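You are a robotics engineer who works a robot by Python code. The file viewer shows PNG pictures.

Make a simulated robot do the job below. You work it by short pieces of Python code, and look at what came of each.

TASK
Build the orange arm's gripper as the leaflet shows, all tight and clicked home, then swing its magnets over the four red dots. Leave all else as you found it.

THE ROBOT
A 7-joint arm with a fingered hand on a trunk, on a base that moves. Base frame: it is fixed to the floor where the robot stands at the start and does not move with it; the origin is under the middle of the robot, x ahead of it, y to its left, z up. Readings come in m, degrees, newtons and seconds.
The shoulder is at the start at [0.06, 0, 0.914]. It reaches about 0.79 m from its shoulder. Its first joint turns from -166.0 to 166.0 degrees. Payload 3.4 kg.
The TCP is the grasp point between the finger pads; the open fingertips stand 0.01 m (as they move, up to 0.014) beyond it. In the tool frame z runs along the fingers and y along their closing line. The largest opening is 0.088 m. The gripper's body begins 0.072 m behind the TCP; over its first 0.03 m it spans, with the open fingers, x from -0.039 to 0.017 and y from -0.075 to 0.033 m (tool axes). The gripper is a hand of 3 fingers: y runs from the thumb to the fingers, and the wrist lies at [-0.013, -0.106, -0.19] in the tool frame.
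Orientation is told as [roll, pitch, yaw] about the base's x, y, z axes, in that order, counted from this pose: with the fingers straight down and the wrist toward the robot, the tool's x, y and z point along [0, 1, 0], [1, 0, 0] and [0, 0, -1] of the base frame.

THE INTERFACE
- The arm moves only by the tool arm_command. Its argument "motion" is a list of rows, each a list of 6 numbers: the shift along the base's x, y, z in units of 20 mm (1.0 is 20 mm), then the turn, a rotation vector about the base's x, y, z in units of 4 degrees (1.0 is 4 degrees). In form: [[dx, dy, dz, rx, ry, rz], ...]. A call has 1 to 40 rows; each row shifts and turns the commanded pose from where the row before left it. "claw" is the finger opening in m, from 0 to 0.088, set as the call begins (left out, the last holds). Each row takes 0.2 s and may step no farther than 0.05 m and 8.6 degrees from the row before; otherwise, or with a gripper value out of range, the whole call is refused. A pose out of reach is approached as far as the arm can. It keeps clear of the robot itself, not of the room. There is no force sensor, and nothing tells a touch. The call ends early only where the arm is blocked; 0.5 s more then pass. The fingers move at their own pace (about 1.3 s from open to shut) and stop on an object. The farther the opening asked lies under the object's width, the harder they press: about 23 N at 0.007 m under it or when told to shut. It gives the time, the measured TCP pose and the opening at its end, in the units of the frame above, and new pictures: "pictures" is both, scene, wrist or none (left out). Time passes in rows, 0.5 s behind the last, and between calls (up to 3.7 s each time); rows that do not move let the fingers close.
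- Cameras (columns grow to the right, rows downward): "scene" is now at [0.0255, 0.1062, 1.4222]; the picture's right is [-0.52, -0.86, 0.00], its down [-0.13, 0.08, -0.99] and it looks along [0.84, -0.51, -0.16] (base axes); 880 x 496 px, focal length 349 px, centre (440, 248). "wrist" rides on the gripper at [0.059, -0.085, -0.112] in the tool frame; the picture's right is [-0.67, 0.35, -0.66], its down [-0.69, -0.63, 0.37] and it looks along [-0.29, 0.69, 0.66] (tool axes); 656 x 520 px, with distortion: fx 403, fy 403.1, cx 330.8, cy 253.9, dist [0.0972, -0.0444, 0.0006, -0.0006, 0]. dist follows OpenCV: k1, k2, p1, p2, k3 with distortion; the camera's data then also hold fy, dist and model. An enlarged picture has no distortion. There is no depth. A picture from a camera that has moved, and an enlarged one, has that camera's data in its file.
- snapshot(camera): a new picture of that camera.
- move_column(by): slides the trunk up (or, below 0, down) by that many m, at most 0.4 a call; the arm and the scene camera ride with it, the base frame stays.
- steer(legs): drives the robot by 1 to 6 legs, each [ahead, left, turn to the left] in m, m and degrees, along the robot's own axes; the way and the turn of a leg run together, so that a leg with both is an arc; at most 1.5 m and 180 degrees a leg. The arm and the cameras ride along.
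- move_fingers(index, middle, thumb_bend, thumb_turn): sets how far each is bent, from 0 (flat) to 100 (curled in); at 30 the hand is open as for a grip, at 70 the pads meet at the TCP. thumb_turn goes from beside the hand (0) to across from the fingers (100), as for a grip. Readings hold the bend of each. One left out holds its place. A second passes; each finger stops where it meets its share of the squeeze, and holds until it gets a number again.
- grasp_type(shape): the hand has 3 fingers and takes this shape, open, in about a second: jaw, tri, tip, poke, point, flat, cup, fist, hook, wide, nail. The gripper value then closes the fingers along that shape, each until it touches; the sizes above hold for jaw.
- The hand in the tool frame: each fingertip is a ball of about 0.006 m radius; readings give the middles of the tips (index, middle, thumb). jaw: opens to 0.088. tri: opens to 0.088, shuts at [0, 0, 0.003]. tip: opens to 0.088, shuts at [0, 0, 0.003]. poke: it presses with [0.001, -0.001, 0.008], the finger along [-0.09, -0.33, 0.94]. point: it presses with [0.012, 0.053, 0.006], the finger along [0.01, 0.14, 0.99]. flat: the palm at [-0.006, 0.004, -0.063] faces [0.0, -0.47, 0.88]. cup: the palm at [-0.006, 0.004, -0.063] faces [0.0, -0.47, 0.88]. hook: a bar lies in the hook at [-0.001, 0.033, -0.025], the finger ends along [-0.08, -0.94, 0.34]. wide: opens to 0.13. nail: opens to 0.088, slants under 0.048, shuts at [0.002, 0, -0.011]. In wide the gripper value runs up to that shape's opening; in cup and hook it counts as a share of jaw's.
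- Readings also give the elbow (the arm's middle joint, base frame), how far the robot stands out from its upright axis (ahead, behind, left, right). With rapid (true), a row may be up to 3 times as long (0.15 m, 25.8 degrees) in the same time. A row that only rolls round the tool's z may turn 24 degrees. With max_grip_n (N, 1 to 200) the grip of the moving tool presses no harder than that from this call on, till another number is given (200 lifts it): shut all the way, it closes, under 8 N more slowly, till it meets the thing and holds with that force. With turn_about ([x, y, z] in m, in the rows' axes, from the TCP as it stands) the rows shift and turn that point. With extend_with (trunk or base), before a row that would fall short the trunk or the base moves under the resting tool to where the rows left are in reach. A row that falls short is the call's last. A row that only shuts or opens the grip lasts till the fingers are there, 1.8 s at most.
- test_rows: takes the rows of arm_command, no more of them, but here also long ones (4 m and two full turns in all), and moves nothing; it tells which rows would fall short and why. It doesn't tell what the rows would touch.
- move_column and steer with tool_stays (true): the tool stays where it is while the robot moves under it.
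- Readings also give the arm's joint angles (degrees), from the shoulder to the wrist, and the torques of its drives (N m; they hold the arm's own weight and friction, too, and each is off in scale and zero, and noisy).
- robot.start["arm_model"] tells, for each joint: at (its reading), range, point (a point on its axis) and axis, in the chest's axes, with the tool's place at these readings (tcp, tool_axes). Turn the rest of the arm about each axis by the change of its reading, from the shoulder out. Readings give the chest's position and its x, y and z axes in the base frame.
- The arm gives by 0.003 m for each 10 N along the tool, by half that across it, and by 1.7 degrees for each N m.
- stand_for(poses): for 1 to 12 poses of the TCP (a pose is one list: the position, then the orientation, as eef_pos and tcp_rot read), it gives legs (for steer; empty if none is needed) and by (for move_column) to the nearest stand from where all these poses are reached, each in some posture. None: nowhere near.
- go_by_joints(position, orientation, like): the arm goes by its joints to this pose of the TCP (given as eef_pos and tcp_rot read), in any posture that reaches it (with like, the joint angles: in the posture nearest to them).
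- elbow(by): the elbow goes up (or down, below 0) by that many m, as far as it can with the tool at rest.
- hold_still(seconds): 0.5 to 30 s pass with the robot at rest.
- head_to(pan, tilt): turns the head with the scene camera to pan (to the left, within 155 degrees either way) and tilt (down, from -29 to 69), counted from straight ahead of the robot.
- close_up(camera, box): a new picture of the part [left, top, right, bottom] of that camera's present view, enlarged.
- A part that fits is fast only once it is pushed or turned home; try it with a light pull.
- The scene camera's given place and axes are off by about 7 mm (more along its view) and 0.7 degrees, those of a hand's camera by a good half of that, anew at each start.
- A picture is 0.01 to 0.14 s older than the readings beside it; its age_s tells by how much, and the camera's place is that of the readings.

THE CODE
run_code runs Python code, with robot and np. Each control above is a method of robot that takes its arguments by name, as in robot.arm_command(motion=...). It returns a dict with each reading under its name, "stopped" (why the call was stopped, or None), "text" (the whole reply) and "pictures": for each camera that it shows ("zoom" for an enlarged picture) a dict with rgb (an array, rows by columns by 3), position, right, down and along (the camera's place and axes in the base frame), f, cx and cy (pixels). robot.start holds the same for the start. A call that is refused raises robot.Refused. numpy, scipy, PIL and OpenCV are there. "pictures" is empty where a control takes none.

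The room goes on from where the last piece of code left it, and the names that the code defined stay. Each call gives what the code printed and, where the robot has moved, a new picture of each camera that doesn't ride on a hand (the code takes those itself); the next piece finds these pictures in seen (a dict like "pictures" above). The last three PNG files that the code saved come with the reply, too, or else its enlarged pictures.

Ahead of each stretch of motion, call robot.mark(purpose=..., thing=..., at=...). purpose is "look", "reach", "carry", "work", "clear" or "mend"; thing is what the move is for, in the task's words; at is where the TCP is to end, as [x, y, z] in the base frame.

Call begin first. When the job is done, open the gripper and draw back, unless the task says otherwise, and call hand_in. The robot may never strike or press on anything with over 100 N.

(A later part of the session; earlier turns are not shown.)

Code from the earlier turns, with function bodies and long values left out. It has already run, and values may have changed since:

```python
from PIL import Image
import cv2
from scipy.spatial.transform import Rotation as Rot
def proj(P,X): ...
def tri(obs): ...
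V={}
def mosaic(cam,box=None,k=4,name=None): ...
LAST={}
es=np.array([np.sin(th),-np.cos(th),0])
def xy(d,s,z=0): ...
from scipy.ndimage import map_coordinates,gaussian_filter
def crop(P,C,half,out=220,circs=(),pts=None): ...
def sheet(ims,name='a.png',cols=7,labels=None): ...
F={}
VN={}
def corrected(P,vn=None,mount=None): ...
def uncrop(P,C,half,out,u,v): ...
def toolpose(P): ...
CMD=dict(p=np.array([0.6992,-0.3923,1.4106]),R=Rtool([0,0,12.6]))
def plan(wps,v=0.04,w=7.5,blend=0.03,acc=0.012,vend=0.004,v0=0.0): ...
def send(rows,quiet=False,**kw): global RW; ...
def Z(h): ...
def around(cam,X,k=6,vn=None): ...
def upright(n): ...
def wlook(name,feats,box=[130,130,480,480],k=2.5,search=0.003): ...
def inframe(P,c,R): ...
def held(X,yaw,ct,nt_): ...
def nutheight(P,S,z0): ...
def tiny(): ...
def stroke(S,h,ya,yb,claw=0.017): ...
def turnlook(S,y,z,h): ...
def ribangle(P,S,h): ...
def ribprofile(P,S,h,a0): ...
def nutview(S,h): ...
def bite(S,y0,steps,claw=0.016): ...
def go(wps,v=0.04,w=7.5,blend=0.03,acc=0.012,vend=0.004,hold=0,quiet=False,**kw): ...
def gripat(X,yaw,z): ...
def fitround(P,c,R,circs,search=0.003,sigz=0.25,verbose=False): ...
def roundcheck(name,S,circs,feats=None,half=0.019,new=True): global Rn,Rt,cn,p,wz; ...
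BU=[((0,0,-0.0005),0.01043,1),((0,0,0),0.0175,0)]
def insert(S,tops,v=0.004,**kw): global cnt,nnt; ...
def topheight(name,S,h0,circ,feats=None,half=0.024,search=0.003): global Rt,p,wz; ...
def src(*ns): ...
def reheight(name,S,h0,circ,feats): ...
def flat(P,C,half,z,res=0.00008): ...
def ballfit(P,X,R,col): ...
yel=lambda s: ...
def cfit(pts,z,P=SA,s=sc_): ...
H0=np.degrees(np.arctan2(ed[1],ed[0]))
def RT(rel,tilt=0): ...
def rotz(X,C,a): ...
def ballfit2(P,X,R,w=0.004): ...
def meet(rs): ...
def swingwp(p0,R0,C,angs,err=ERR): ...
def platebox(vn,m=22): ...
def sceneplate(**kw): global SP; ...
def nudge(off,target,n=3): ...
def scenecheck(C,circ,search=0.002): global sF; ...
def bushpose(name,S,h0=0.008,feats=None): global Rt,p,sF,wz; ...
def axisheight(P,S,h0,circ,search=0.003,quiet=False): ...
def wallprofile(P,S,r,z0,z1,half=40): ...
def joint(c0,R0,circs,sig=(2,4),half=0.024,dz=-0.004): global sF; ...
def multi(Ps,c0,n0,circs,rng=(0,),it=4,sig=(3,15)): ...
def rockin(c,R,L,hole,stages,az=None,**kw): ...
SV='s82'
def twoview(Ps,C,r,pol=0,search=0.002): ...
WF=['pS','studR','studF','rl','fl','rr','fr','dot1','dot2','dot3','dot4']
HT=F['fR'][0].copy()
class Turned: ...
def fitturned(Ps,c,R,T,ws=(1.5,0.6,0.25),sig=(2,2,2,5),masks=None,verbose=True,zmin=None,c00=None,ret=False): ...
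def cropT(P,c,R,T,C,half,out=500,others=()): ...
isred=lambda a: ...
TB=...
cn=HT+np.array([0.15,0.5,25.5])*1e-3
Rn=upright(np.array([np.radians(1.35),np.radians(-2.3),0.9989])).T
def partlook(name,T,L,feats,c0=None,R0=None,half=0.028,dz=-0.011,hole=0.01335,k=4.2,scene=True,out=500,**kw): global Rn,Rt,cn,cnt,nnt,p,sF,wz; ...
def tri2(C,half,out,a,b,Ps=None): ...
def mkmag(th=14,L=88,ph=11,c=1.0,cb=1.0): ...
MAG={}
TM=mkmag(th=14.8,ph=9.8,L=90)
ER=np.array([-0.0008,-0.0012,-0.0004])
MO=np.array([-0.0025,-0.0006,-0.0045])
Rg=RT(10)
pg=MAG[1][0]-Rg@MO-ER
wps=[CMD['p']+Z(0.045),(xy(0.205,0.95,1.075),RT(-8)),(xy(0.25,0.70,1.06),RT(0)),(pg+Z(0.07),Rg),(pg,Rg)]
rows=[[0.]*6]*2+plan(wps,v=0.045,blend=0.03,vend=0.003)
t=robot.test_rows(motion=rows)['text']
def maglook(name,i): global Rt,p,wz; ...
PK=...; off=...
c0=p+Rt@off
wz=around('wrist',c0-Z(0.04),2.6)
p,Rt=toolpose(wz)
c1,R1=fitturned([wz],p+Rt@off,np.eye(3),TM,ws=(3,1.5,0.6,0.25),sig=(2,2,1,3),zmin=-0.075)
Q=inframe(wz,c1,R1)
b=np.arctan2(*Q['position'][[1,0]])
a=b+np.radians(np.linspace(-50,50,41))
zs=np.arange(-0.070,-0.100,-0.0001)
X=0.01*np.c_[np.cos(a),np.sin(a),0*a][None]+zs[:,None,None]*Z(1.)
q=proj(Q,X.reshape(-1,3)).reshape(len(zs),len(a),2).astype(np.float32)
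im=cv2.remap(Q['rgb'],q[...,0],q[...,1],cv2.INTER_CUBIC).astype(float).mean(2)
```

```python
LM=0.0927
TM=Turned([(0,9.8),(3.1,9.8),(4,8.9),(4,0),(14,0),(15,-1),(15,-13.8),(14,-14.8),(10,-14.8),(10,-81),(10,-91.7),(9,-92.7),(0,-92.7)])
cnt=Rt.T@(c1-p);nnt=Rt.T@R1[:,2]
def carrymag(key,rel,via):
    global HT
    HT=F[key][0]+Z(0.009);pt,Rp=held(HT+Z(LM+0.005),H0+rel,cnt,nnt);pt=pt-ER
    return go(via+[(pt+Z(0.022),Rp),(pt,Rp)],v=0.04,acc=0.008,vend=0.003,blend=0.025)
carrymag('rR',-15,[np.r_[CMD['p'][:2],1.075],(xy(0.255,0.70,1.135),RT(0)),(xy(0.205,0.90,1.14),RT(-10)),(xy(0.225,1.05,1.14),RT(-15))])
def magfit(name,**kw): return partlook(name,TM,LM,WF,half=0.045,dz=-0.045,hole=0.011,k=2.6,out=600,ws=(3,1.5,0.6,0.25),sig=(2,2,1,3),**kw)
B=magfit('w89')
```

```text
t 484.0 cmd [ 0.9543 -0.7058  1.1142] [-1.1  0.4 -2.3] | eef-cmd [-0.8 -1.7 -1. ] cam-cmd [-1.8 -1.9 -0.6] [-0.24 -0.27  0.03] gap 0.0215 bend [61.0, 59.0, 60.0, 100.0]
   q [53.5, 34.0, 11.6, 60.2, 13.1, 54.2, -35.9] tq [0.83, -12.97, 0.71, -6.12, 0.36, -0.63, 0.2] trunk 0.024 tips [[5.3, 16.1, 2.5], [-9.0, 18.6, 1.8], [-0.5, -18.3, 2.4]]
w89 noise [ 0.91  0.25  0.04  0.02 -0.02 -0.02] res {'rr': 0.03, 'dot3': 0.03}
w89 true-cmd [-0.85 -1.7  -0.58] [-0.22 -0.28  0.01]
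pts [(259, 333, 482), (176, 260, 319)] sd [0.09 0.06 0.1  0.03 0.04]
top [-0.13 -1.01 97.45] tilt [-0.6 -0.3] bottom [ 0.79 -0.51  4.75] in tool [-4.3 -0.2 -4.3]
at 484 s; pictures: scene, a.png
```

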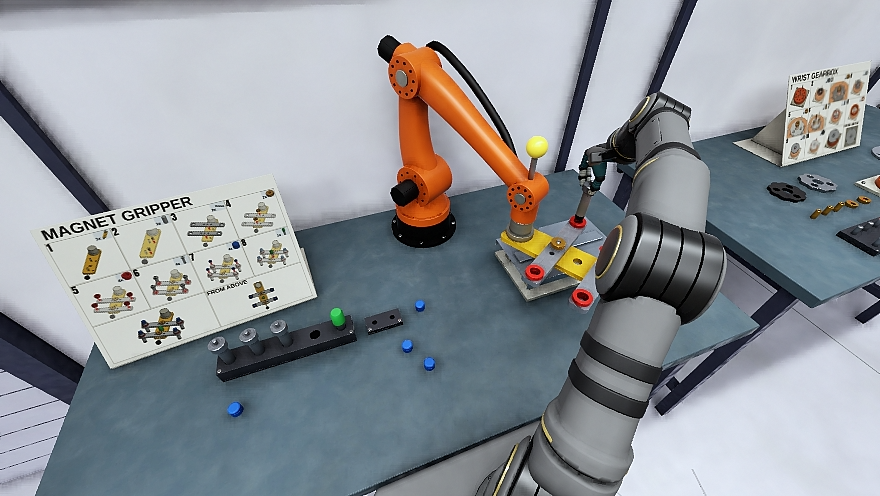

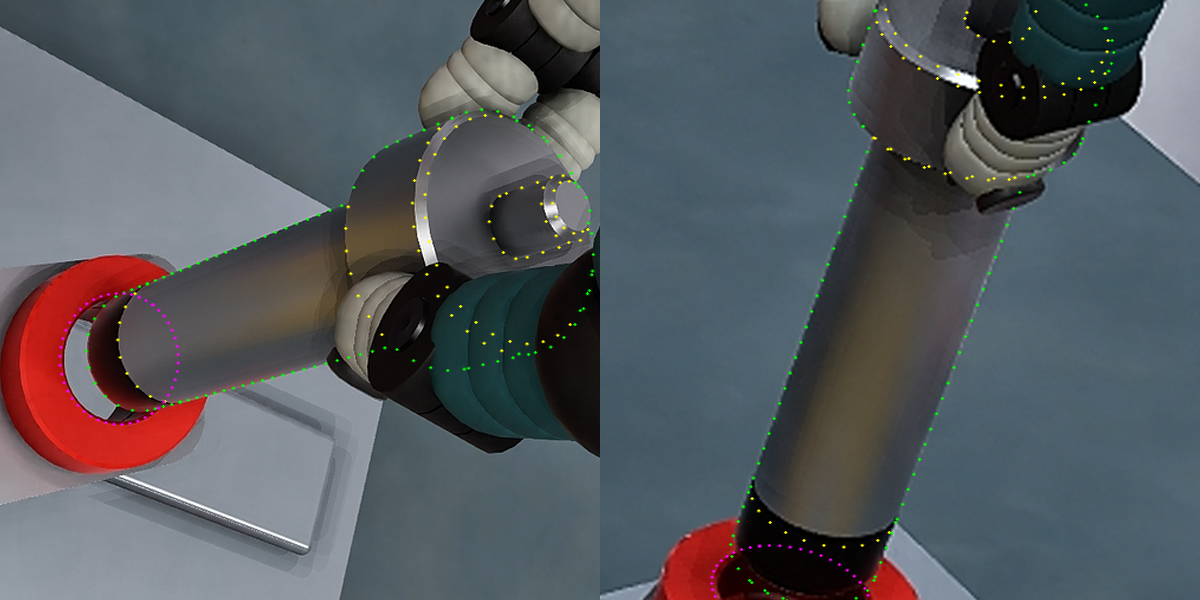

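```python
sF=corrected(mosaic('scene',[560,150,625,240],6),VN[SV])
def mkmag2(zb,L,th=14.8): return Turned([(0,9.8),(3.1,9.8),(4,8.9),(4,0),(14,0),(15,-1),(15,-th+1),(14,-th),(10,-th),(10,-zb),(10,-L+.8),(9.2,-L),(0,-L)])
for zb,L in ((81,92.7),(80,91.5),(79,90.5),(79,90),(78,89.5),(78,89),(77,88)):
    T_=mkmag2(zb,L);c1,R1=fitturned([wz,sF],cn,Rn,T_,ws=(1.5,0.6,0.25),sig=(2,2,1,3))
    print(zb,L,((c1-HT)*1e3).round(2),np.degrees(R1[:2,2]).round(2),((c1-L*1e-3*R1[:,2]-HT)*1e3).round(2))
T_=mkmag2(79,90);c1,R1=fitturned([wz,sF],cn,Rn,T_,ws=(1.5,0.6,0.25),sig=(2,2,1,3))
sheet([cropT(P,c1,R1,T_,HT+Z(0.012),0.022,600,[(HT,0.011)]) for P in (wz,sF)],'a.png',2)
```

```text
pts [(252, 336, 482), (183, 264, 320)] sd [0.08 0.06 0.09 0.03 0.04]
81 92.7 [ 0.09 -1.16 97.24] [-0.47 -0.37] [ 0.85 -0.56  4.54]
pts [(259, 337, 479), (176, 276, 320)] sd [0.09 0.06 0.1  0.03 0.04]
80 91.5 [ 0.11 -1.17 97.27] [-0.14 -0.62] [ 0.34 -0.18  5.77]
pts [(279, 344, 474), (188, 280, 318)] sd [0.08 0.06 0.1  0.03 0.04]
79 90.5 [ 0.17 -1.22 97.14] [ 0.15 -0.85] [-0.07  0.12  6.65]
pts [(285, 349, 472), (191, 278, 316)] sd [0.07 0.05 0.09 0.02 0.03]
79 90 [ 0.17 -1.21 97.2 ] [ 0.21 -0.88] [-0.16  0.18  7.21]
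pts [(281, 356, 471), (201, 279, 317)] sd [0.07 0.05 0.08 0.02 0.03]
78 89.5 [ 0.19 -1.22 97.14] [ 0.37 -1.01] [-0.39  0.35  7.65]
pts [(301, 355, 470), (199, 276, 313)] sd [0.07 0.05 0.08 0.02 0.03]
78 89 [ 0.28 -1.28 96.99] [ 0.53 -1.13] [-0.55  0.47  8.01]
pts [(288, 352, 467), (197, 276, 311)] sd [0.07 0.05 0.08 0.02 0.03]
77 88 [ 0.2  -1.23 97.06] [ 0.76 -1.32] [-0.97  0.79  9.09]
pts [(285, 349, 472), (191, 278, 316)] sd [0.07 0.05 0.09 0.02 0.03]
at 484 s; pictures: a.png
```

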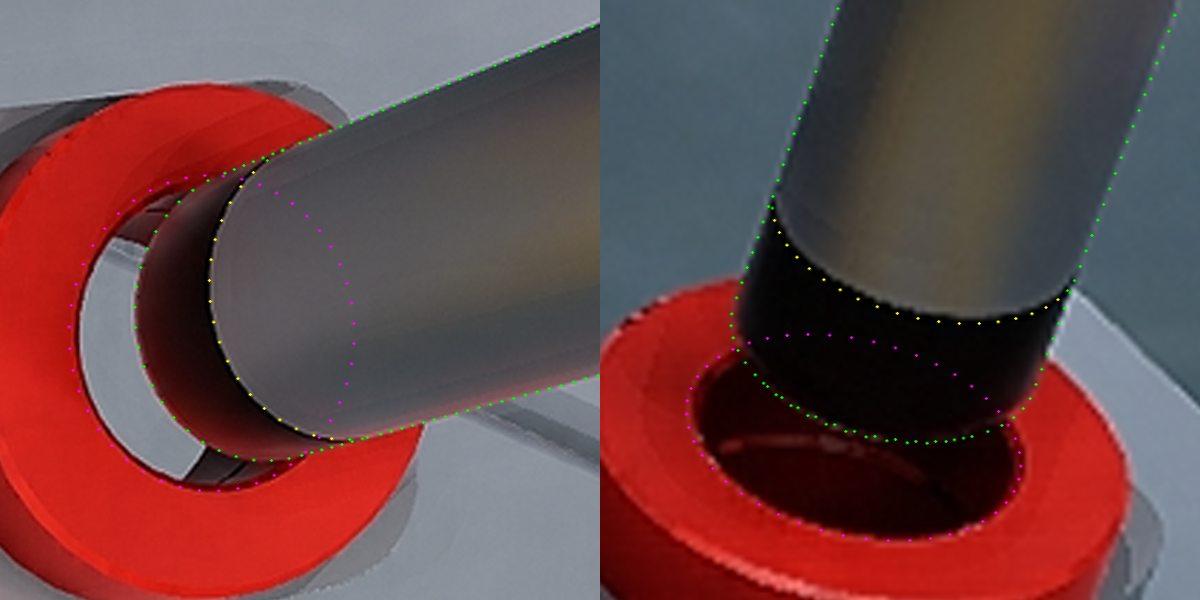

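```python
LM=0.0892;TM=mkmag2(78.2,89.2)
cn,Rn=fitturned([wz,sF],c1,R1,TM,ws=(1.5,0.6,0.25),sig=(2,2,1,3))
def magfit(name,**kw):
    global p,Rt,cn,Rn,wz,sF,cnt,nnt
    p,Rt=wlook(name,WF,box=[0,0,656,520],k=1.9,search=0.0025)
    c0=p+Rt@cnt;R0=upright(Rt@nnt).T;out_=c0[2]-HT[2];mid=c0-Z(min(out_,LM)/2-0.003)
    wz=around('wrist',mid,2.6,VN.get(name));sF=around('scene',mid,5,VN[SV])
    cn,Rn=fitturned([wz,sF],c0,R0,TM,ws=(3,1.5,0.6,0.25),sig=(2,2,1.5,3),zmin=-(out_-0.001),**kw);cnt=Rt.T@(cn-p);nnt=Rt.T@Rn[:,2]
    l=min(LM,cn[2]-HT[2]);B=cn-l*Rn[:,2]-HT
    print('top',((cn-HT)*1e3).round(2),'tilt',np.degrees(Rn[:2,2]).round(2),'tip/at bore',(B*1e3).round(2),'in tool',(cnt*1e3).round(1))
    hf=max(0.03,min(out_,0.1)*0.5+0.01)
    sheet([cropT(P,cn,Rn,TM,mid,hf*f_,480,[(HT,0.011)]) for P,f_ in ((wz,0.85),(sF,1.05))],'a.png',2);return B
insert(HT,[LM+0.003,LM-0.012],v=0.004)
B=magfit('w90')
```

```text
pts [(304, 356, 469), (205, 278, 315)] sd [0.07 0.05 0.08 0.02 0.03]
t 485.8 cmd [ 0.9541 -0.7046  1.0943] [-2.1 -0.1 -2.3] | eef-cmd [-1.6 -1.4  0.5] cam-cmd [-2.  -1.6  0.7] [-0.1  -0.14  0.02] gap 0.0169 bend [62.0, 62.0, 62.0, 100.0]
   q [53.7, 32.9, 11.8, 65.7, 13.4, 49.1, -37.4] tq [0.73, -11.06, 0.25, -5.61, 0.13, -0.39, 0.18] trunk 0.024 tips [[5.3, 14.3, 4.6], [-10.1, 15.3, 2.4], [-0.2, -15.2, 1.7]]
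w90 noise [ 0.72 -0.25 -0.16  0.01 -0.02  0.  ] res {'rr': 0.01, 'dot3': 0.03}
w90 true-cmd [-1.19 -1.77  0.55] [-0.09 -0.16  0.02]
pts [(36, 95, 396), (29, 94, 240)] sd [0.17 0.13 0.2  0.15 0.18]
top [ 1.38 -1.9  78.  ] tilt [2.16 0.49] tip/at bore [-1.56 -2.56  0.06] in tool [-6.2  1.9 -3.6]
at 486 s; pictures: scene, a.png
```

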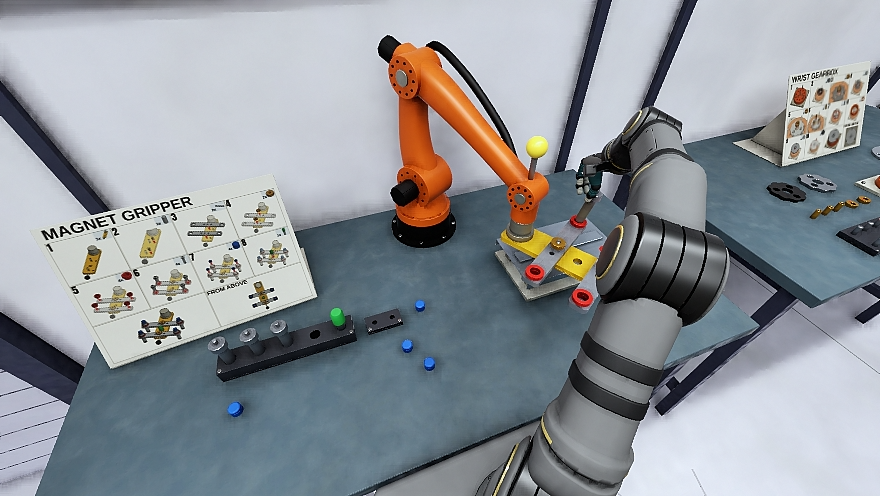

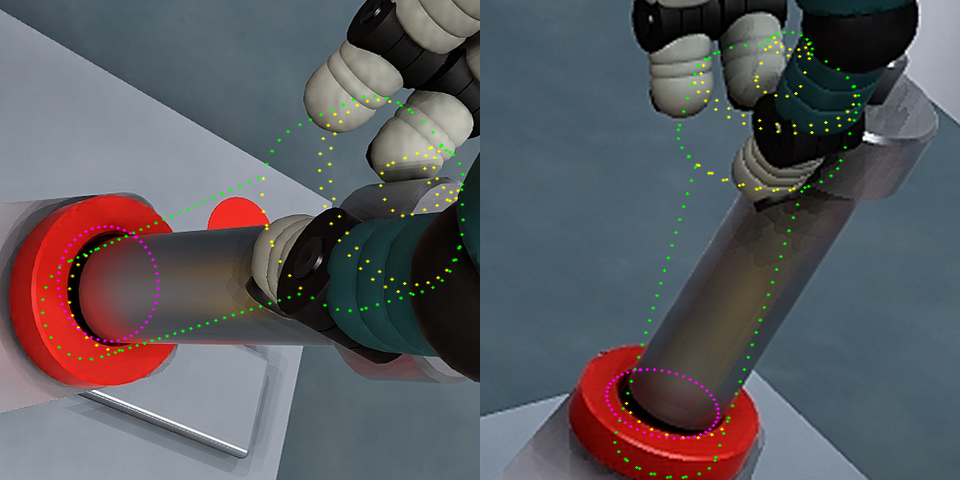

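```python
sceneplate(keys=PK,mininl=0.6);HT=F['rR'][0]+Z(0.009)
sF=corrected(mosaic('scene',[560,155,635,240],6),VN[SV])
p,Rt=wlook('w91',WF,box=[0,0,656,520],k=1.9,search=0.0025)
wz=around('wrist',HT+Z(0.03)+0.01*es,2.4,VN['w91'])
C=HT+Z(0.035)+0.012*es
sheet([crop(wz,C,0.055,750),crop(sF,C,0.062,750)],'a.png',2)
```

```text
plate moved [-0.02  0.11 -0.06] total [ 105.6 -204. ] 30.25 {'pS': 0.03, 'studR': 0.04, 'rl': 0.04}
w91 noise [ 0.71 -0.19 -0.09  0.01 -0.02  0.  ] res {'rr': 0.01, 'dot3': 0.02}
w91 true-cmd [-1.2  -1.72  0.62] [-0.09 -0.16  0.02]
at 486 s; pictures: a.png
```

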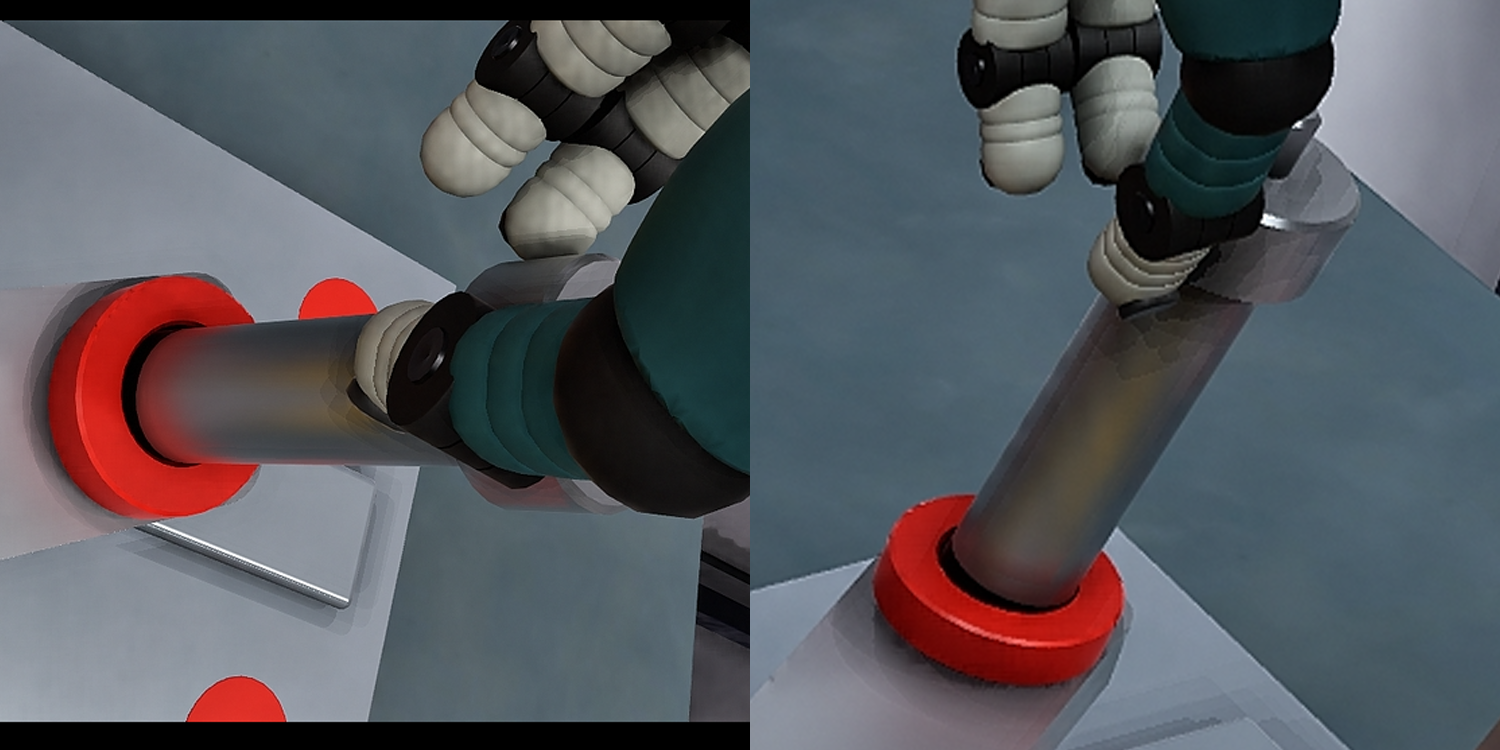

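```python
X0,e0=tri2(C,0.055,750,(190,393),(750+0,0),(wz,sF)) if False else (None,None)
a0=uncrop(wz,C,0.055,750,195,393);b0=uncrop(sF,C,0.062,750,1016-750,560)
a1=uncrop(wz,C,0.055,750,640,383);b1=uncrop(sF,C,0.062,750,1283-750,178)
Xb,e0=tri([(wz,*a0),(sF,*b0)]);Xt,e1=tri([(wz,*a1),(sF,*b1)]);print((Xb-HT)*1e3,e0,(Xt-HT)*1e3,e1)
n0=(Xt-Xb)/np.linalg.norm(Xt-Xb);print(n0,np.linalg.norm(Xt-Xb))
cM,RM=fitturned([wz,sF],Xb+0.078*n0,upright(n0).T,TM,ws=(4,3,2,1,0.5,0.25),sig=(5,5,5,8),zmin=-0.0785)
cM,RM=fitturned([wz,sF],cM,RM,TM,ws=(1,0.5,0.25),sig=(5,5,5,8),zmin=-0.0785)
print('magnet top',((cM-HT)*1e3).round(1),np.degrees(RM[:2,2]).round(1),'tip',((cM-LM*RM[:,2]-HT)*1e3).round(1),'in tool',(Rt.T@(cM-p)*1e3).round(1))
cB,RBs=fitturned([wz,sF],HT+Z(0.001),upright(np.array([0,-0.07,0.997])).T,TB,ws=(2,1,0.5,0.25),sig=(3,3,3,8),zmin=-0.0088)
print('bush',((cB-HT)*1e3).round(1),np.degrees(RBs[:2,2]).round(1))
sheet([cropT(wz,cM,RM,TM,C,0.055,600),cropT(sF,cM,RM,TM,C,0.062,600)],'a.png',2)
sheet([cropT(wz,cB,RBs,TB,HT,0.025,400),cropT(sF,cB,RBs,TB,HT,0.025,400)],'b.png',2)
```

```text
[ 0.3974 -2.8488  1.5855] [4.212317105033271e-05, 4.212317105034218e-05] [  8.4048 -30.802   65.8865] [0.001109874511108032, 0.001109874511107637]
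[ 0.1135 -0.3961  0.9112] 0.07056986660461151
pts [(94, 143, 252), (54, 118, 263)] sd [0.14 0.15 0.19 0.18 0.14]
pts [(89, 137, 252), (48, 119, 263)] sd [0.16 0.17 0.22 0.2  0.15]
magnet top [ -0.2 -24.7  85.9] [  1.  -16.2] tip [-1.8  0.5  0.3] in tool [-29.4   1.2 -10.5]
pts [(114, 138, 201), (92, 101, 127)] sd [0.06 0.05 0.12 0.27 0.27]
bush [-0.3 -1.4  1. ] [-1.6 -4.1]
at 486 s; pictures: a.png, b.png
```

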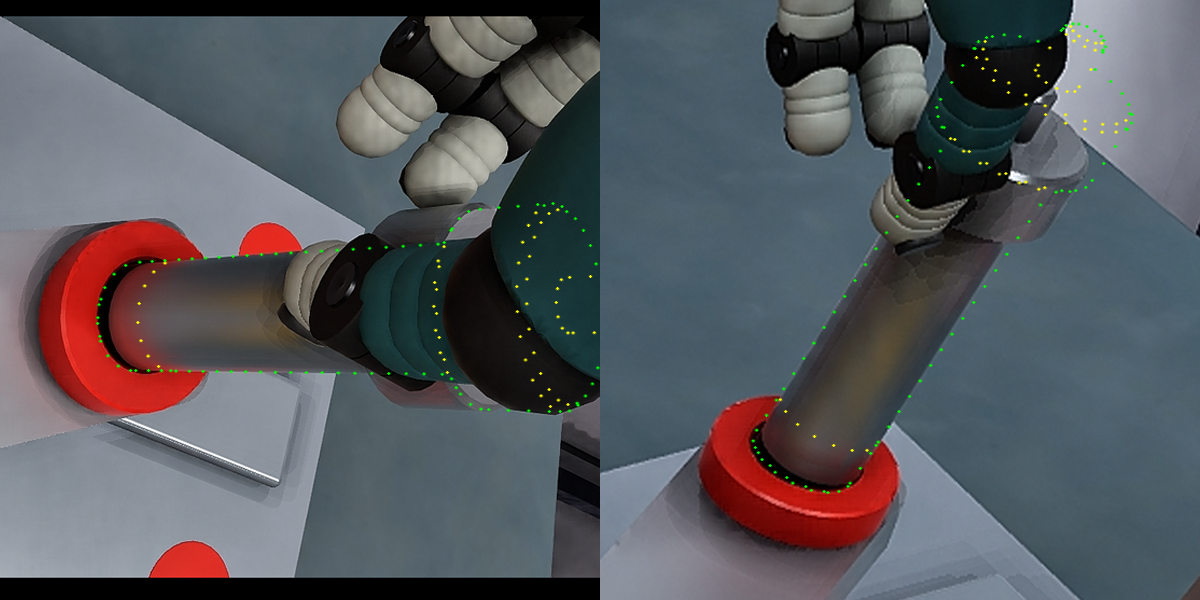

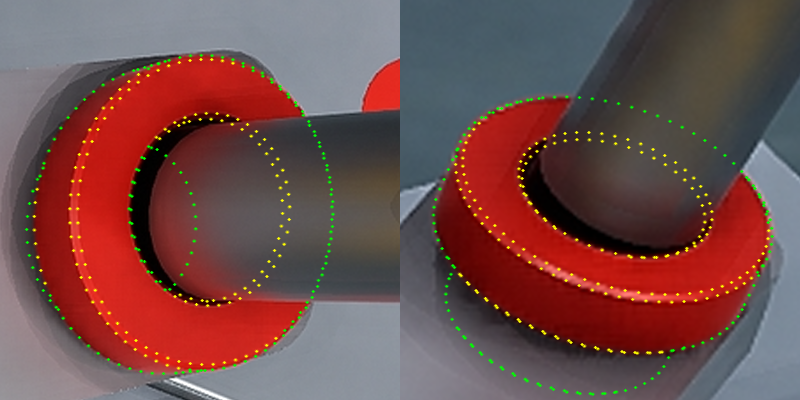

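```python
for dl in (0.010,0.0115):
  for tw in ((1,-16.2),(-1,-16),(3,-18)):
    n0=np.radians(tw);n0=np.r_[n0,np.sqrt(1-n0@n0)];b_=HT+[-0.0006,-0.002,0.0008]
    c2,R2=fitturned([wz,sF],b_+(LM-dl)*n0,upright(n0).T,TM,ws=(2,1.2,0.6,0.3,0.25),sig=(3,3,3,4),zmin=-0.0785)
    print(((c2-HT)*1e3).round(1),np.degrees(R2[:2,2]).round(1),'tip',((c2-LM*R2[:,2]-HT)*1e3).round(1),'in tool',(Rt.T@(c2-p)*1e3).round(1))
    if dl==0.010 and tw[0]==1: cM2,RM2=c2,R2
sheet([cropT(wz,cM2,RM2,TM,C,0.055,600),cropT(sF,cM2,RM2,TM,C,0.062,600)],'a.png',2)
```

```text
pts [(135, 184, 438), (105, 164, 252)] sd [0.11 0.11 0.15 0.08 0.06]
[ -3.9 -17.7  82. ] [ -2.2 -11.3] tip [-0.5 -0.1 -5.4] in tool [-22.4  -2.8  -6.9]
pts [(99, 133, 248), (84, 138, 258)] sd [0.16 0.19 0.23 0.23 0.16]
[ -2.7 -19.5  81. ] [ -1.2 -12.9] tip [-0.8  0.5 -5.9] in tool [-24.2  -1.4  -5.8]
pts [(117, 160, 438), (109, 151, 254)] sd [0.14 0.14 0.21 0.17 0.13]
[ -3.5 -18.4  83.2] [ -1.9 -11.5] tip [-0.5 -0.4 -4.2] in tool [-23.2  -2.3  -8. ]
pts [(109, 163, 441), (88, 142, 256)] sd [0.14 0.15 0.2  0.17 0.13]
[ -3.  -19.1  81.5] [ -1.4 -12.4] tip [-0.8  0.3 -5.5] in tool [-23.7  -1.8  -6.4]
pts [(110, 138, 240), (107, 154, 256)] sd [0.16 0.2  0.16 0.24 0.17]
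[ -3.6 -17.2  78. ] [ -2.2 -11.3] tip [-0.2  0.4 -9.4] in tool [-21.8  -2.5  -2.9]
pts [(129, 180, 436), (106, 159, 252)] sd [0.11 0.11 0.16 0.08 0.07]
[ -3.9 -17.7  81.7] [ -2.2 -11.2] tip [-0.4 -0.2 -5.7] in tool [-22.4  -2.7  -6.6]
at 486 s; pictures: a.png
```

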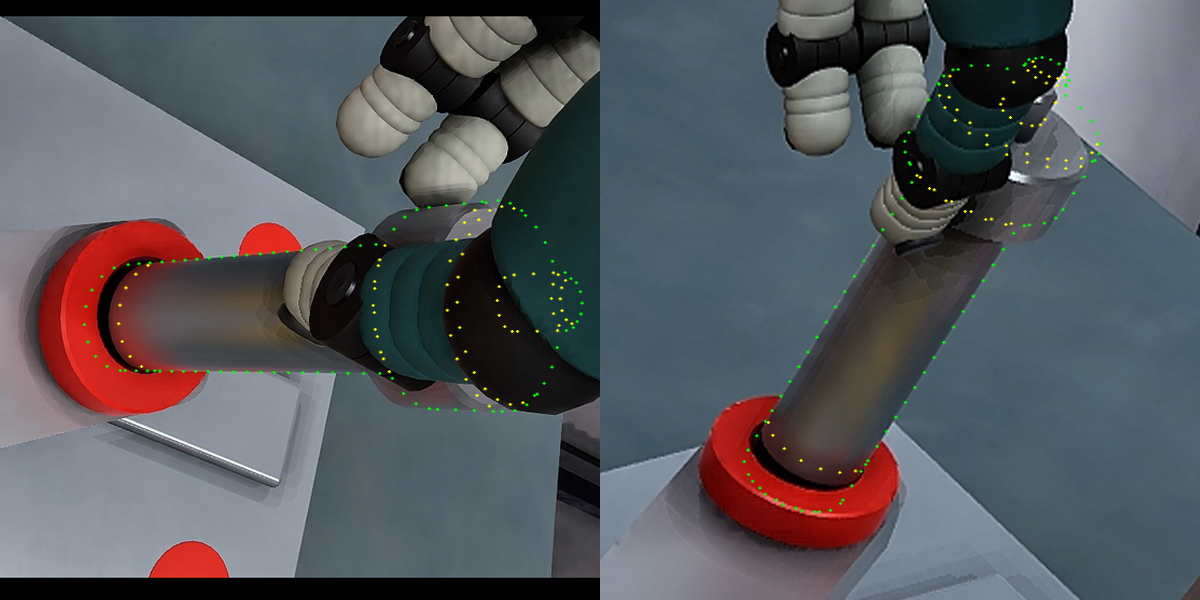

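```python
n0=np.radians([-2.2,-11.3]);n0=np.r_[n0,np.sqrt(1-n0@n0)]
for dz in (0,-0.001):
    cM,RM=fitturned([wz,sF],HT+np.array([-3.6,-17.2,78])*1e-3+dz*n0,upright(n0).T,TM,ws=(0.7,0.4,0.25,0.25),sig=(2,2,2,3),zmin=-0.0785)
    print(((cM-HT)*1e3).round(1),np.degrees(RM[:2,2]).round(1),'tip',((cM-LM*RM[:,2]-HT)*1e3).round(1),'in tool',(Rt.T@(cM-p)*1e3).round(1),np.degrees(Rt.T@RM[:,2]).round(1))
sheet([cropT(wz,cM,RM,TM,C,0.055,600),cropT(sF,cM,RM,TM,C,0.062,600)],'a.png',2)
```

```text
pts [(204, 254, 434), (154, 205, 250)] sd [0.07 0.07 0.11 0.05 0.04]
[ -3.9 -16.8  78.2] [ -2.7 -10.7] tip [ 0.2 -0.1 -9.3] in tool [-21.4  -2.8  -3.2] [-13.   -2.  -55.8]
pts [(204, 254, 434), (148, 207, 250)] sd [0.07 0.07 0.11 0.05 0.04]
[ -3.9 -16.8  78.2] [ -2.7 -10.7] tip [ 0.2 -0.1 -9.3] in tool [-21.4  -2.8  -3.2] [-13.   -2.  -55.8]
at 486 s; pictures: a.png
```

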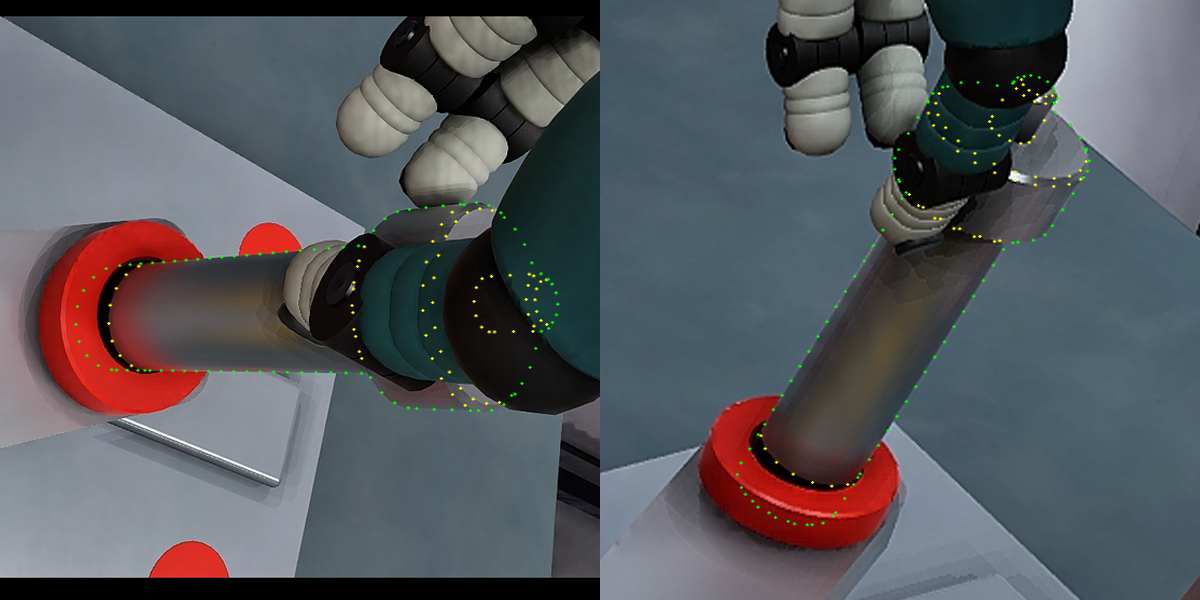

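```python
GO=np.array([-0.0010,-0.0006,0.003])
G=cM-0.0075*RM[:,2];dRf=Rot.align_vectors([RM[:,2]],[-Rt[:,2]])[0];dR=Rot.from_rotvec(dRf.as_rotvec()*0.55).as_matrix()
Rg=dR@CMD['R'];pg=G-dR@Rt@GO-(p-CMD['p'])
robot.mark(purpose='mend',thing='first magnet (slipped, leaning in its bush)',at=[float(x) for x in pg])
rows=[[0.]*6]*2+plan([(pg,Rg)],v=0.008,w=3,acc=0.004,vend=0.003)
t=robot.test_rows(motion=rows)['text'];print(len(rows),t)
def leanfit(name,c0,R0,ws=(1.5,0.7,0.4,0.25)):
    global p,Rt,wz,sF
    p,Rt=wlook(name,WF,box=[0,0,656,520],k=1.9,search=0.0025);mid=(c0+HT)/2
    wz=around('wrist',mid,2.6,VN.get(name));sF=around('scene',mid,5,VN[SV])
    c,R=fitturned([wz,sF],c0,R0,TM,ws=ws,sig=(2,2,2,3),zmin=-(c0[2]-HT[2]))
    print(((c-HT)*1e3).round(1),np.degrees(R[:2,2]).round(1),'tip',((c-LM*R[:,2]-HT)*1e3).round(1),'grip centre in tool',(Rt.T@(c-0.0075*R[:,2]-p)*1e3).round(1),np.degrees(Rt.T@R[:,2]).round(1)[:2])
    sheet([cropT(wz,c,R,TM,mid,0.05,500),cropT(sF,c,R,TM,mid,0.058,500)],'a.png',2);return c,R
if t.startswith('every row'):
    send(rows,claw=0.05)
    cM,RM=leanfit('w92',cM,RM)
```

```text
6 every row is in reach
fingertips at the last pose, as now bent (base frame): [[0.965, -0.721, 1.09], [0.965, -0.735, 1.09], [0.935, -0.724, 1.091]]
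t 488.1 cmd [ 0.9513 -0.7236  1.094 ] [ 5.1 -1.2 -2.3] | eef-cmd [-1.6 -2.2 -0.3] cam-cmd [-2.3 -0.5  0.9] [-0.04 -0.21  0.04] gap 0.0499 bend [47.0, 47.0, 49.0, 100.0]
   q [58.8, 38.6, 14.2, 57.9, 19.2, 55.6, -40.1] tq [1.03, -11.52, 1.12, -5.44, 0.41, -0.32, 0.16] trunk 0.024 tips [[4.0, 31.2, 3.4], [-9.5, 30.1, 3.3], [0.1, -31.9, 2.5]]
w92 noise [ 1.06 -0.75 -0.87  0.03  0.01 -0.07] res {'rr': 0.05, 'dot2': 0.03, 'dot3': 0.11}
w92 true-cmd [-1.37 -1.34 -0.02] [-0.01 -0.19 -0.03]
pts [(43, 77, 429), (32, 66, 255)] sd [0.16 0.14 0.21 0.11 0.09]
[ -3.1 -17.3  78.3] [ -0.1 -12.7] tip [-3.   2.5 -8.7] grip centre in tool [-1.5  0.1  2.3] [-7.7  1.8]
at 488 s; pictures: scene, a.png
```

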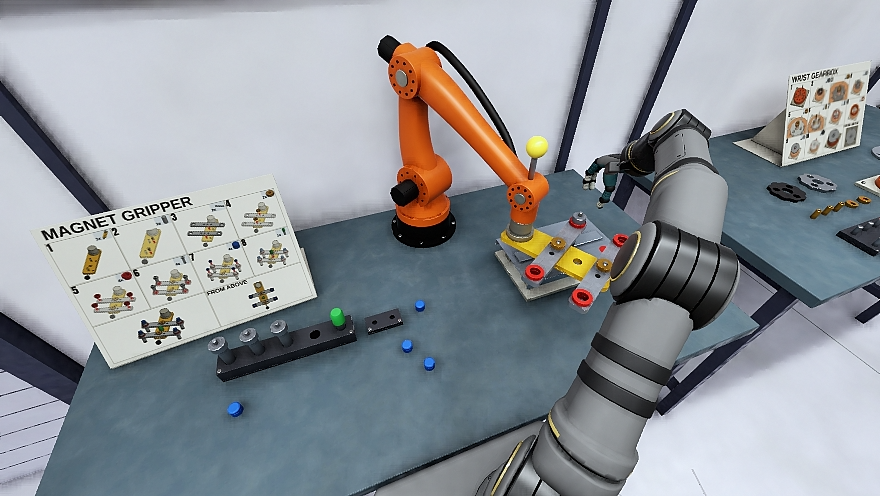

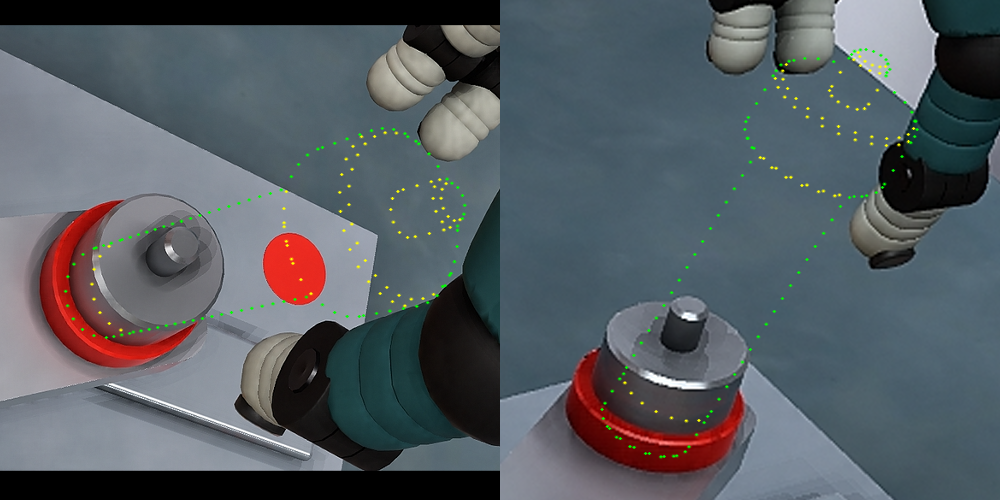

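```python
def seatfit(P_list,S,h0=0.0148,T=None,zmin=-0.0145,half=0.026,bush=True):
    T=T or TM
    c,R=fitturned(P_list,S+Z(h0),np.eye(3),T,ws=(2,1,0.5,0.25),sig=(0.5,0.5,3,1),zmin=zmin)
    print('top',((c-S)*1e3).round(2),np.degrees(R[:2,2]).round(1))
    if bush:
        cB,RBs=fitturned(P_list,S,np.eye(3),TB,ws=(1,0.5,0.25),sig=(0.5,0.5,2,2),zmin=-0.0088);print('bush',((cB-S)*1e3).round(2),np.degrees(RBs[:2,2]).round(1))
    sheet([cropT(P,c,R,T,S+Z(h0*0.5),half,520) for P in P_list],'a.png',2);return c,R
sceneplate(keys=PK,mininl=0.6);HT=F['rR'][0]+Z(0.009)
p,Rt=wlook('w93',WF,box=[0,0,656,520],k=1.9,search=0.0025)
wz=around('wrist',HT+Z(0.01),5,VN['w93']);sF=around('scene',HT+Z(0.01),6,VN[SV])
cM,RM=seatfit([wz,sF],HT)
```

```text
plate moved [ 0.04 -0.13  0.05] total [ 105.6 -204.2] 30.3 {'pS': 0.07, 'studR': 0.08, 'studF': 0.06, 'rl': 0.02, 'fl': 0.05}
w93 noise [ 1.12 -0.85 -0.96  0.03  0.01 -0.06] res {'rr': 0.06, 'dot2': 0.01, 'dot3': 0.13}
w93 true-cmd [-1.32 -1.42 -0.12] [-0.01 -0.19 -0.02]
pts [(269, 297, 321), (99, 117, 119)] sd [0.04 0.02 0.07 0.09 0.08]
top [-0.29 -0.11 13.9 ] [ 0.4 -0.1]
pts [(183, 189, 424), (57, 71, 127)] sd [0.05 0.02 0.12 0.15 0.14]
bush [-0.02  0.22 -0.23] [0.1 0. ]
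at 488 s; pictures: a.png
```

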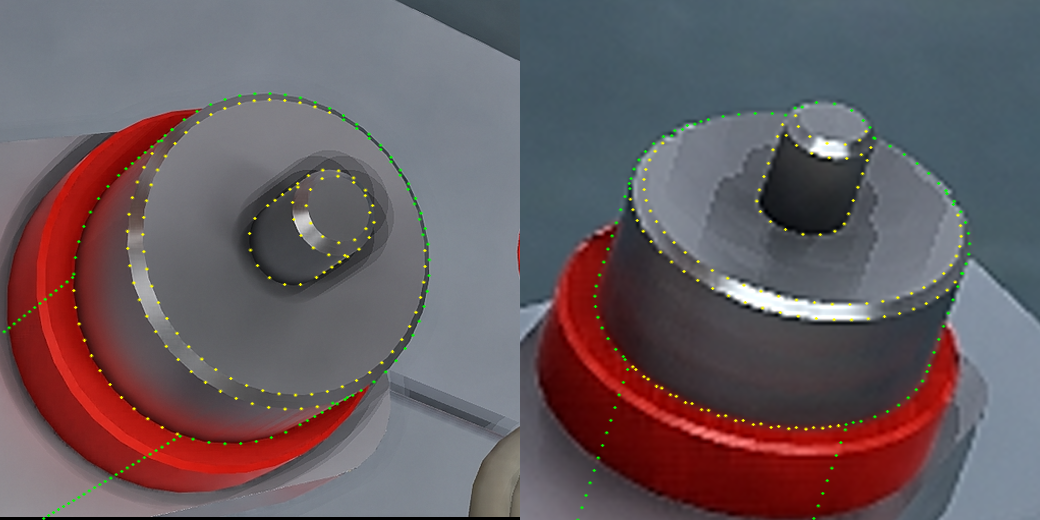

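```python
TM=Turned([(0,10),(3.0,10),(4,9),(4,0),(14,0),(15,-1),(15,-14),(10,-14),(10,-78),(10,-88.2),(9.2,-89),(0,-89)]);LM=0.089
MO=np.array([-0.0010,-0.0006,-0.004]);ERL=np.array([-0.0005,-0.0012,-0.0004])
def tomag(i,first,rel=10,name=None,claw=0.05,pre=0):
    Rg=RT(rel);pg=MAG[i][0]-Z(0.0004)-Rg@MO-ERL
    robot.mark(purpose='reach',thing=['first','second','third','fourth'][i-1]+' magnet',at=[float(x) for x in pg])
    rows=[[0.]*6]*pre+plan(first+[(xy(0.25,0.70,1.075),RT(0)),(pg+Z(0.07),Rg),(pg,Rg)],v=0.045,blend=0.03,vend=0.003)
    t=robot.test_rows(motion=rows)['text']
    if not t.startswith('every row'): raise RuntimeError(t)
    send(rows,claw=claw);return maglook(name,i)
off=tomag(2,[(xy(0.22,1.04,1.095),RT(-10)),(xy(0.205,0.92,1.09),RT(-6))],name='w94')
```

```text
t 493.6 cmd [ 0.8075 -0.0508  0.9513] [ 0.   0.  22.7] | eef-cmd [-1.2 -1.5 -0.6] cam-cmd [-1.1 -1.7  1.4] [-0.05 -0.06 -0.28] gap 0.0499 bend [47.0, 47.0, 49.0, 100.0]
   q [95.4, -48.9, 117.3, 97.2, 50.9, 27.9, -4.4] tq [0.61, 9.74, -5.08, -4.24, -0.05, -0.45, 0.24] trunk 0.024 tips [[4.0, 31.2, 3.4], [-9.5, 30.1, 3.3], [0.1, -31.9, 2.5]]
w94 true-cmd [-1.13 -1.69  1.41] [-0.05 -0.06 -0.28]
pts [(298, 330, 352)] sd [0.06 0.02 0.07 0.03 0.07]
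shift [0.6 0.2 0.9] in tool [-0.9  0.8 -3.5]
at 494 s; pictures: scene, a.png
```

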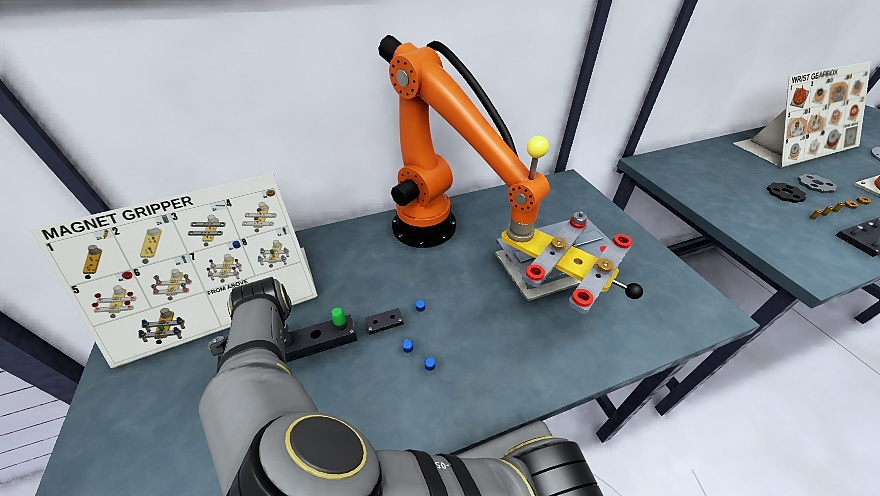

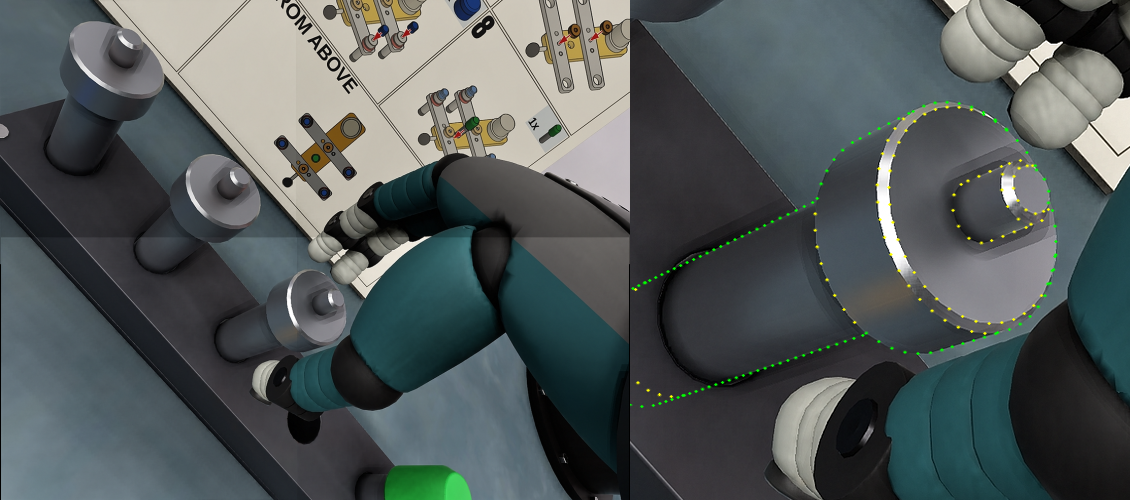

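```python
send(nudge(off,[-0.001,-0.0003,-0.004],3),claw=0.023)
robot.mark(purpose='carry',thing='second magnet',at=[float(x) for x in F['fR'][0]+Z(0.019)])
def inhand(T,c_t,n_t,dz=-0.04,k=2.6,half=0.045,zmin=None,ws=(2,1,0.5,0.25)):
    global wz,p,Rt,cnt,nnt
    p,Rt=toolpose(corrected(dict(RW,cam='wrist')));wz=around('wrist',p+Rt@c_t+Z(dz),k);p,Rt=toolpose(wz)
    c1,R1=fitturned([wz],p+Rt@c_t,upright(Rt@n_t).T,T,ws=ws,sig=(2,2,1,3),zmin=zmin);cnt=Rt.T@(c1-p);nnt=Rt.T@R1[:,2]
    print('in hand',(cnt*1e3).round(1),np.degrees(nnt[:2]).round(2))
    Image.fromarray(cropT(wz,c1,R1,T,c1+Z(dz*0.85),half,500)).save('a.png')
inhand(TM,np.array([-0.001,-0.0003,-0.004]),np.array([0,0,-1.]),zmin=-0.055)
go([CMD['p']+Z(0.045)],v=0.012,acc=0.004,vend=0.008)
inhand(TM,cnt,nnt)
```

```text
t 494.8 cmd [ 0.8085 -0.0503  0.9508] [ 0.   0.  22.7] | eef-cmd [-0.8 -2.1 -0.8] cam-cmd [-1.  -0.8 -0.9] [ 0.07  0.03 -0.32] gap 0.025 bend [60.0, 60.0, 58.0, 100.0]
   q [95.6, -49.1, 117.3, 96.9, 50.9, 28.0, -4.3] tq [0.94, 9.51, -4.86, -3.85, 0.05, -0.68, 0.15] trunk 0.024 tips [[5.0, 16.9, 4.0], [-9.5, 17.3, 3.6], [0.1, -18.9, 1.5]]
pts [(209, 230, 352)] sd [0.09 0.02 0.1  0.04 0.09]
in hand [-1.6 -0.1 -3.9] [-0.1   0.05]
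t 496.6 cmd [ 0.8085 -0.0503  0.9958] [ 0.   0.  22.7] | eef-cmd [-2.  -1.3 -1.1] cam-cmd [-2.2 -0.8 -0. ] [ 0.17 -0.03 -0.28] gap 0.0229 bend [60.0, 60.0, 58.0, 100.0]
   q [92.6, -46.6, 111.3, 94.7, 47.0, 34.3, -1.7] tq [0.81, 9.36, -5.47, -4.87, 0.07, -0.74, 0.16] trunk 0.024 tips [[5.3, 16.2, 3.5], [-9.5, 17.3, 3.6], [0.8, -20.0, 3.0]]
pts [(178, 299, 488)] sd [0.11 0.03 0.11 0.03 0.05]
in hand [-1.4 -1.6 -1.7] [ 0.96 -2.08]
at 497 s; pictures: scene, a.png
```

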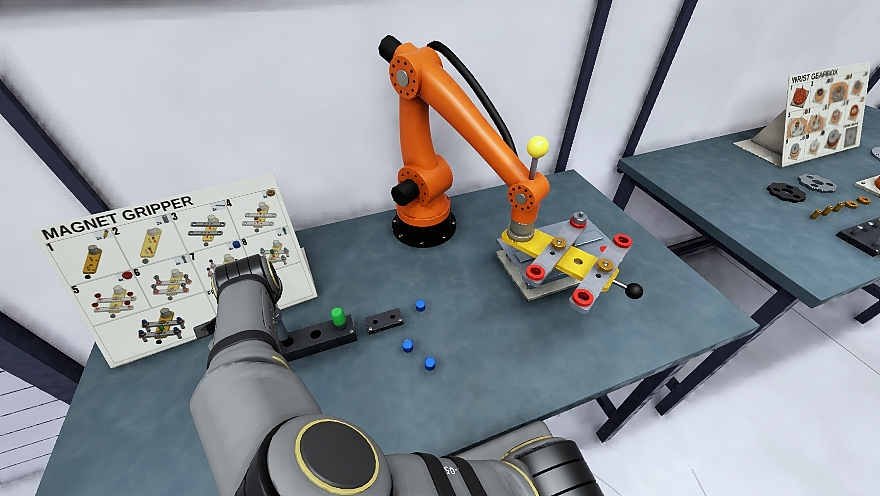

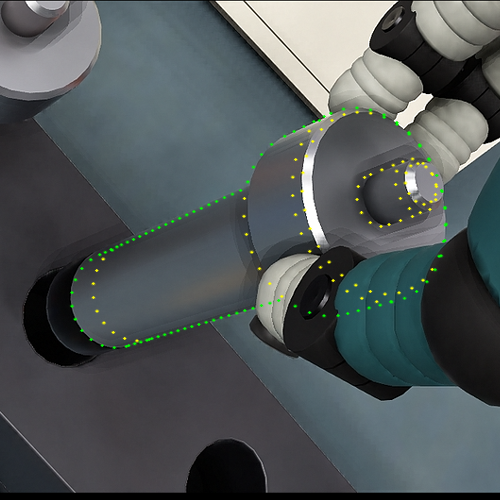

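```python
def fitmag(Ps,c0,R0,depth=1.0,sig=(2,2,1,3)):
    c,R=fitturned(Ps,c0,R0,TM,ws=(2,1,0.5,0.25),sig=sig,zmin=-min(0.066,depth),verbose=False)
    return fitturned(Ps,c,R,TM,ws=(0.7,0.4,0.25),sig=sig,zmin=-depth)
def inhandmag(c_t,n_t):
    global wz,p,Rt,cnt,nnt
    p,Rt=toolpose(corrected(dict(RW,cam='wrist')));wz=around('wrist',p+Rt@c_t-Z(0.04),2.6);p,Rt=toolpose(wz)
    c1,R1=fitmag([wz],p+Rt@c_t,upright(Rt@n_t).T);cnt=Rt.T@(c1-p);nnt=Rt.T@R1[:,2]
    print('in hand',(cnt*1e3).round(1),np.degrees(nnt[:2]).round(2))
    Image.fromarray(cropT(wz,c1,R1,TM,c1-Z(0.034),0.045,500)).save('a.png')
inhandmag(np.array([-0.0016,-0.001,-0.0039]),np.array([0,0,-1.]))
```

```text
pts [(292, 348, 469)] sd [0.08 0.02 0.09 0.02 0.04]
in hand [-2.1 -0.9 -1.7] [-2.02  1.38]
at 497 s; pictures: a.png
```

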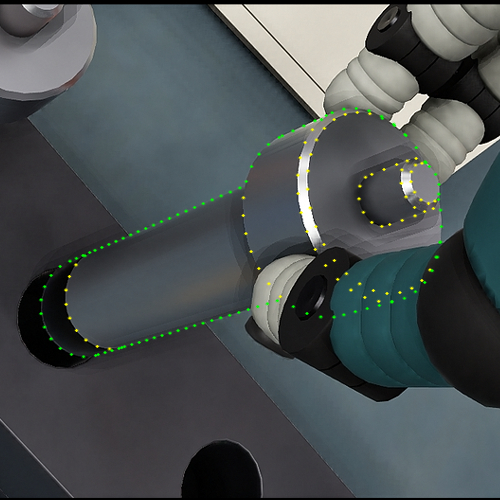

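```python
send([[0.]*6,[0,0,0.15,0,0,0],[0,0,0.35,0,0,0]],claw=0.0198)
inhandmag(cnt,nnt)
```

```text
t 498.0 cmd [ 0.8085 -0.0503  1.0058] [ 0.   0.  22.7] | eef-cmd [-1.4 -1.7  0. ] cam-cmd [-1.5 -0.7 -0.1] [ 0.11 -0.07 -0.27] gap 0.0211 bend [61.0, 60.0, 58.0, 100.0]
   q [92.1, -46.3, 110.1, 93.9, 46.2, 35.8, -1.1] tq [0.74, 9.71, -5.18, -4.78, 0.04, -0.69, 0.17] trunk 0.024 tips [[5.4, 16.2, 3.8], [-8.6, 17.1, 3.8], [-0.5, -20.3, 1.5]]
pts [(295, 358, 468)] sd [0.08 0.02 0.09 0.02 0.04]
in hand [-2.2 -0.6 -1.3] [-2.44  2.33]
at 498 s; pictures: scene, a.png
```

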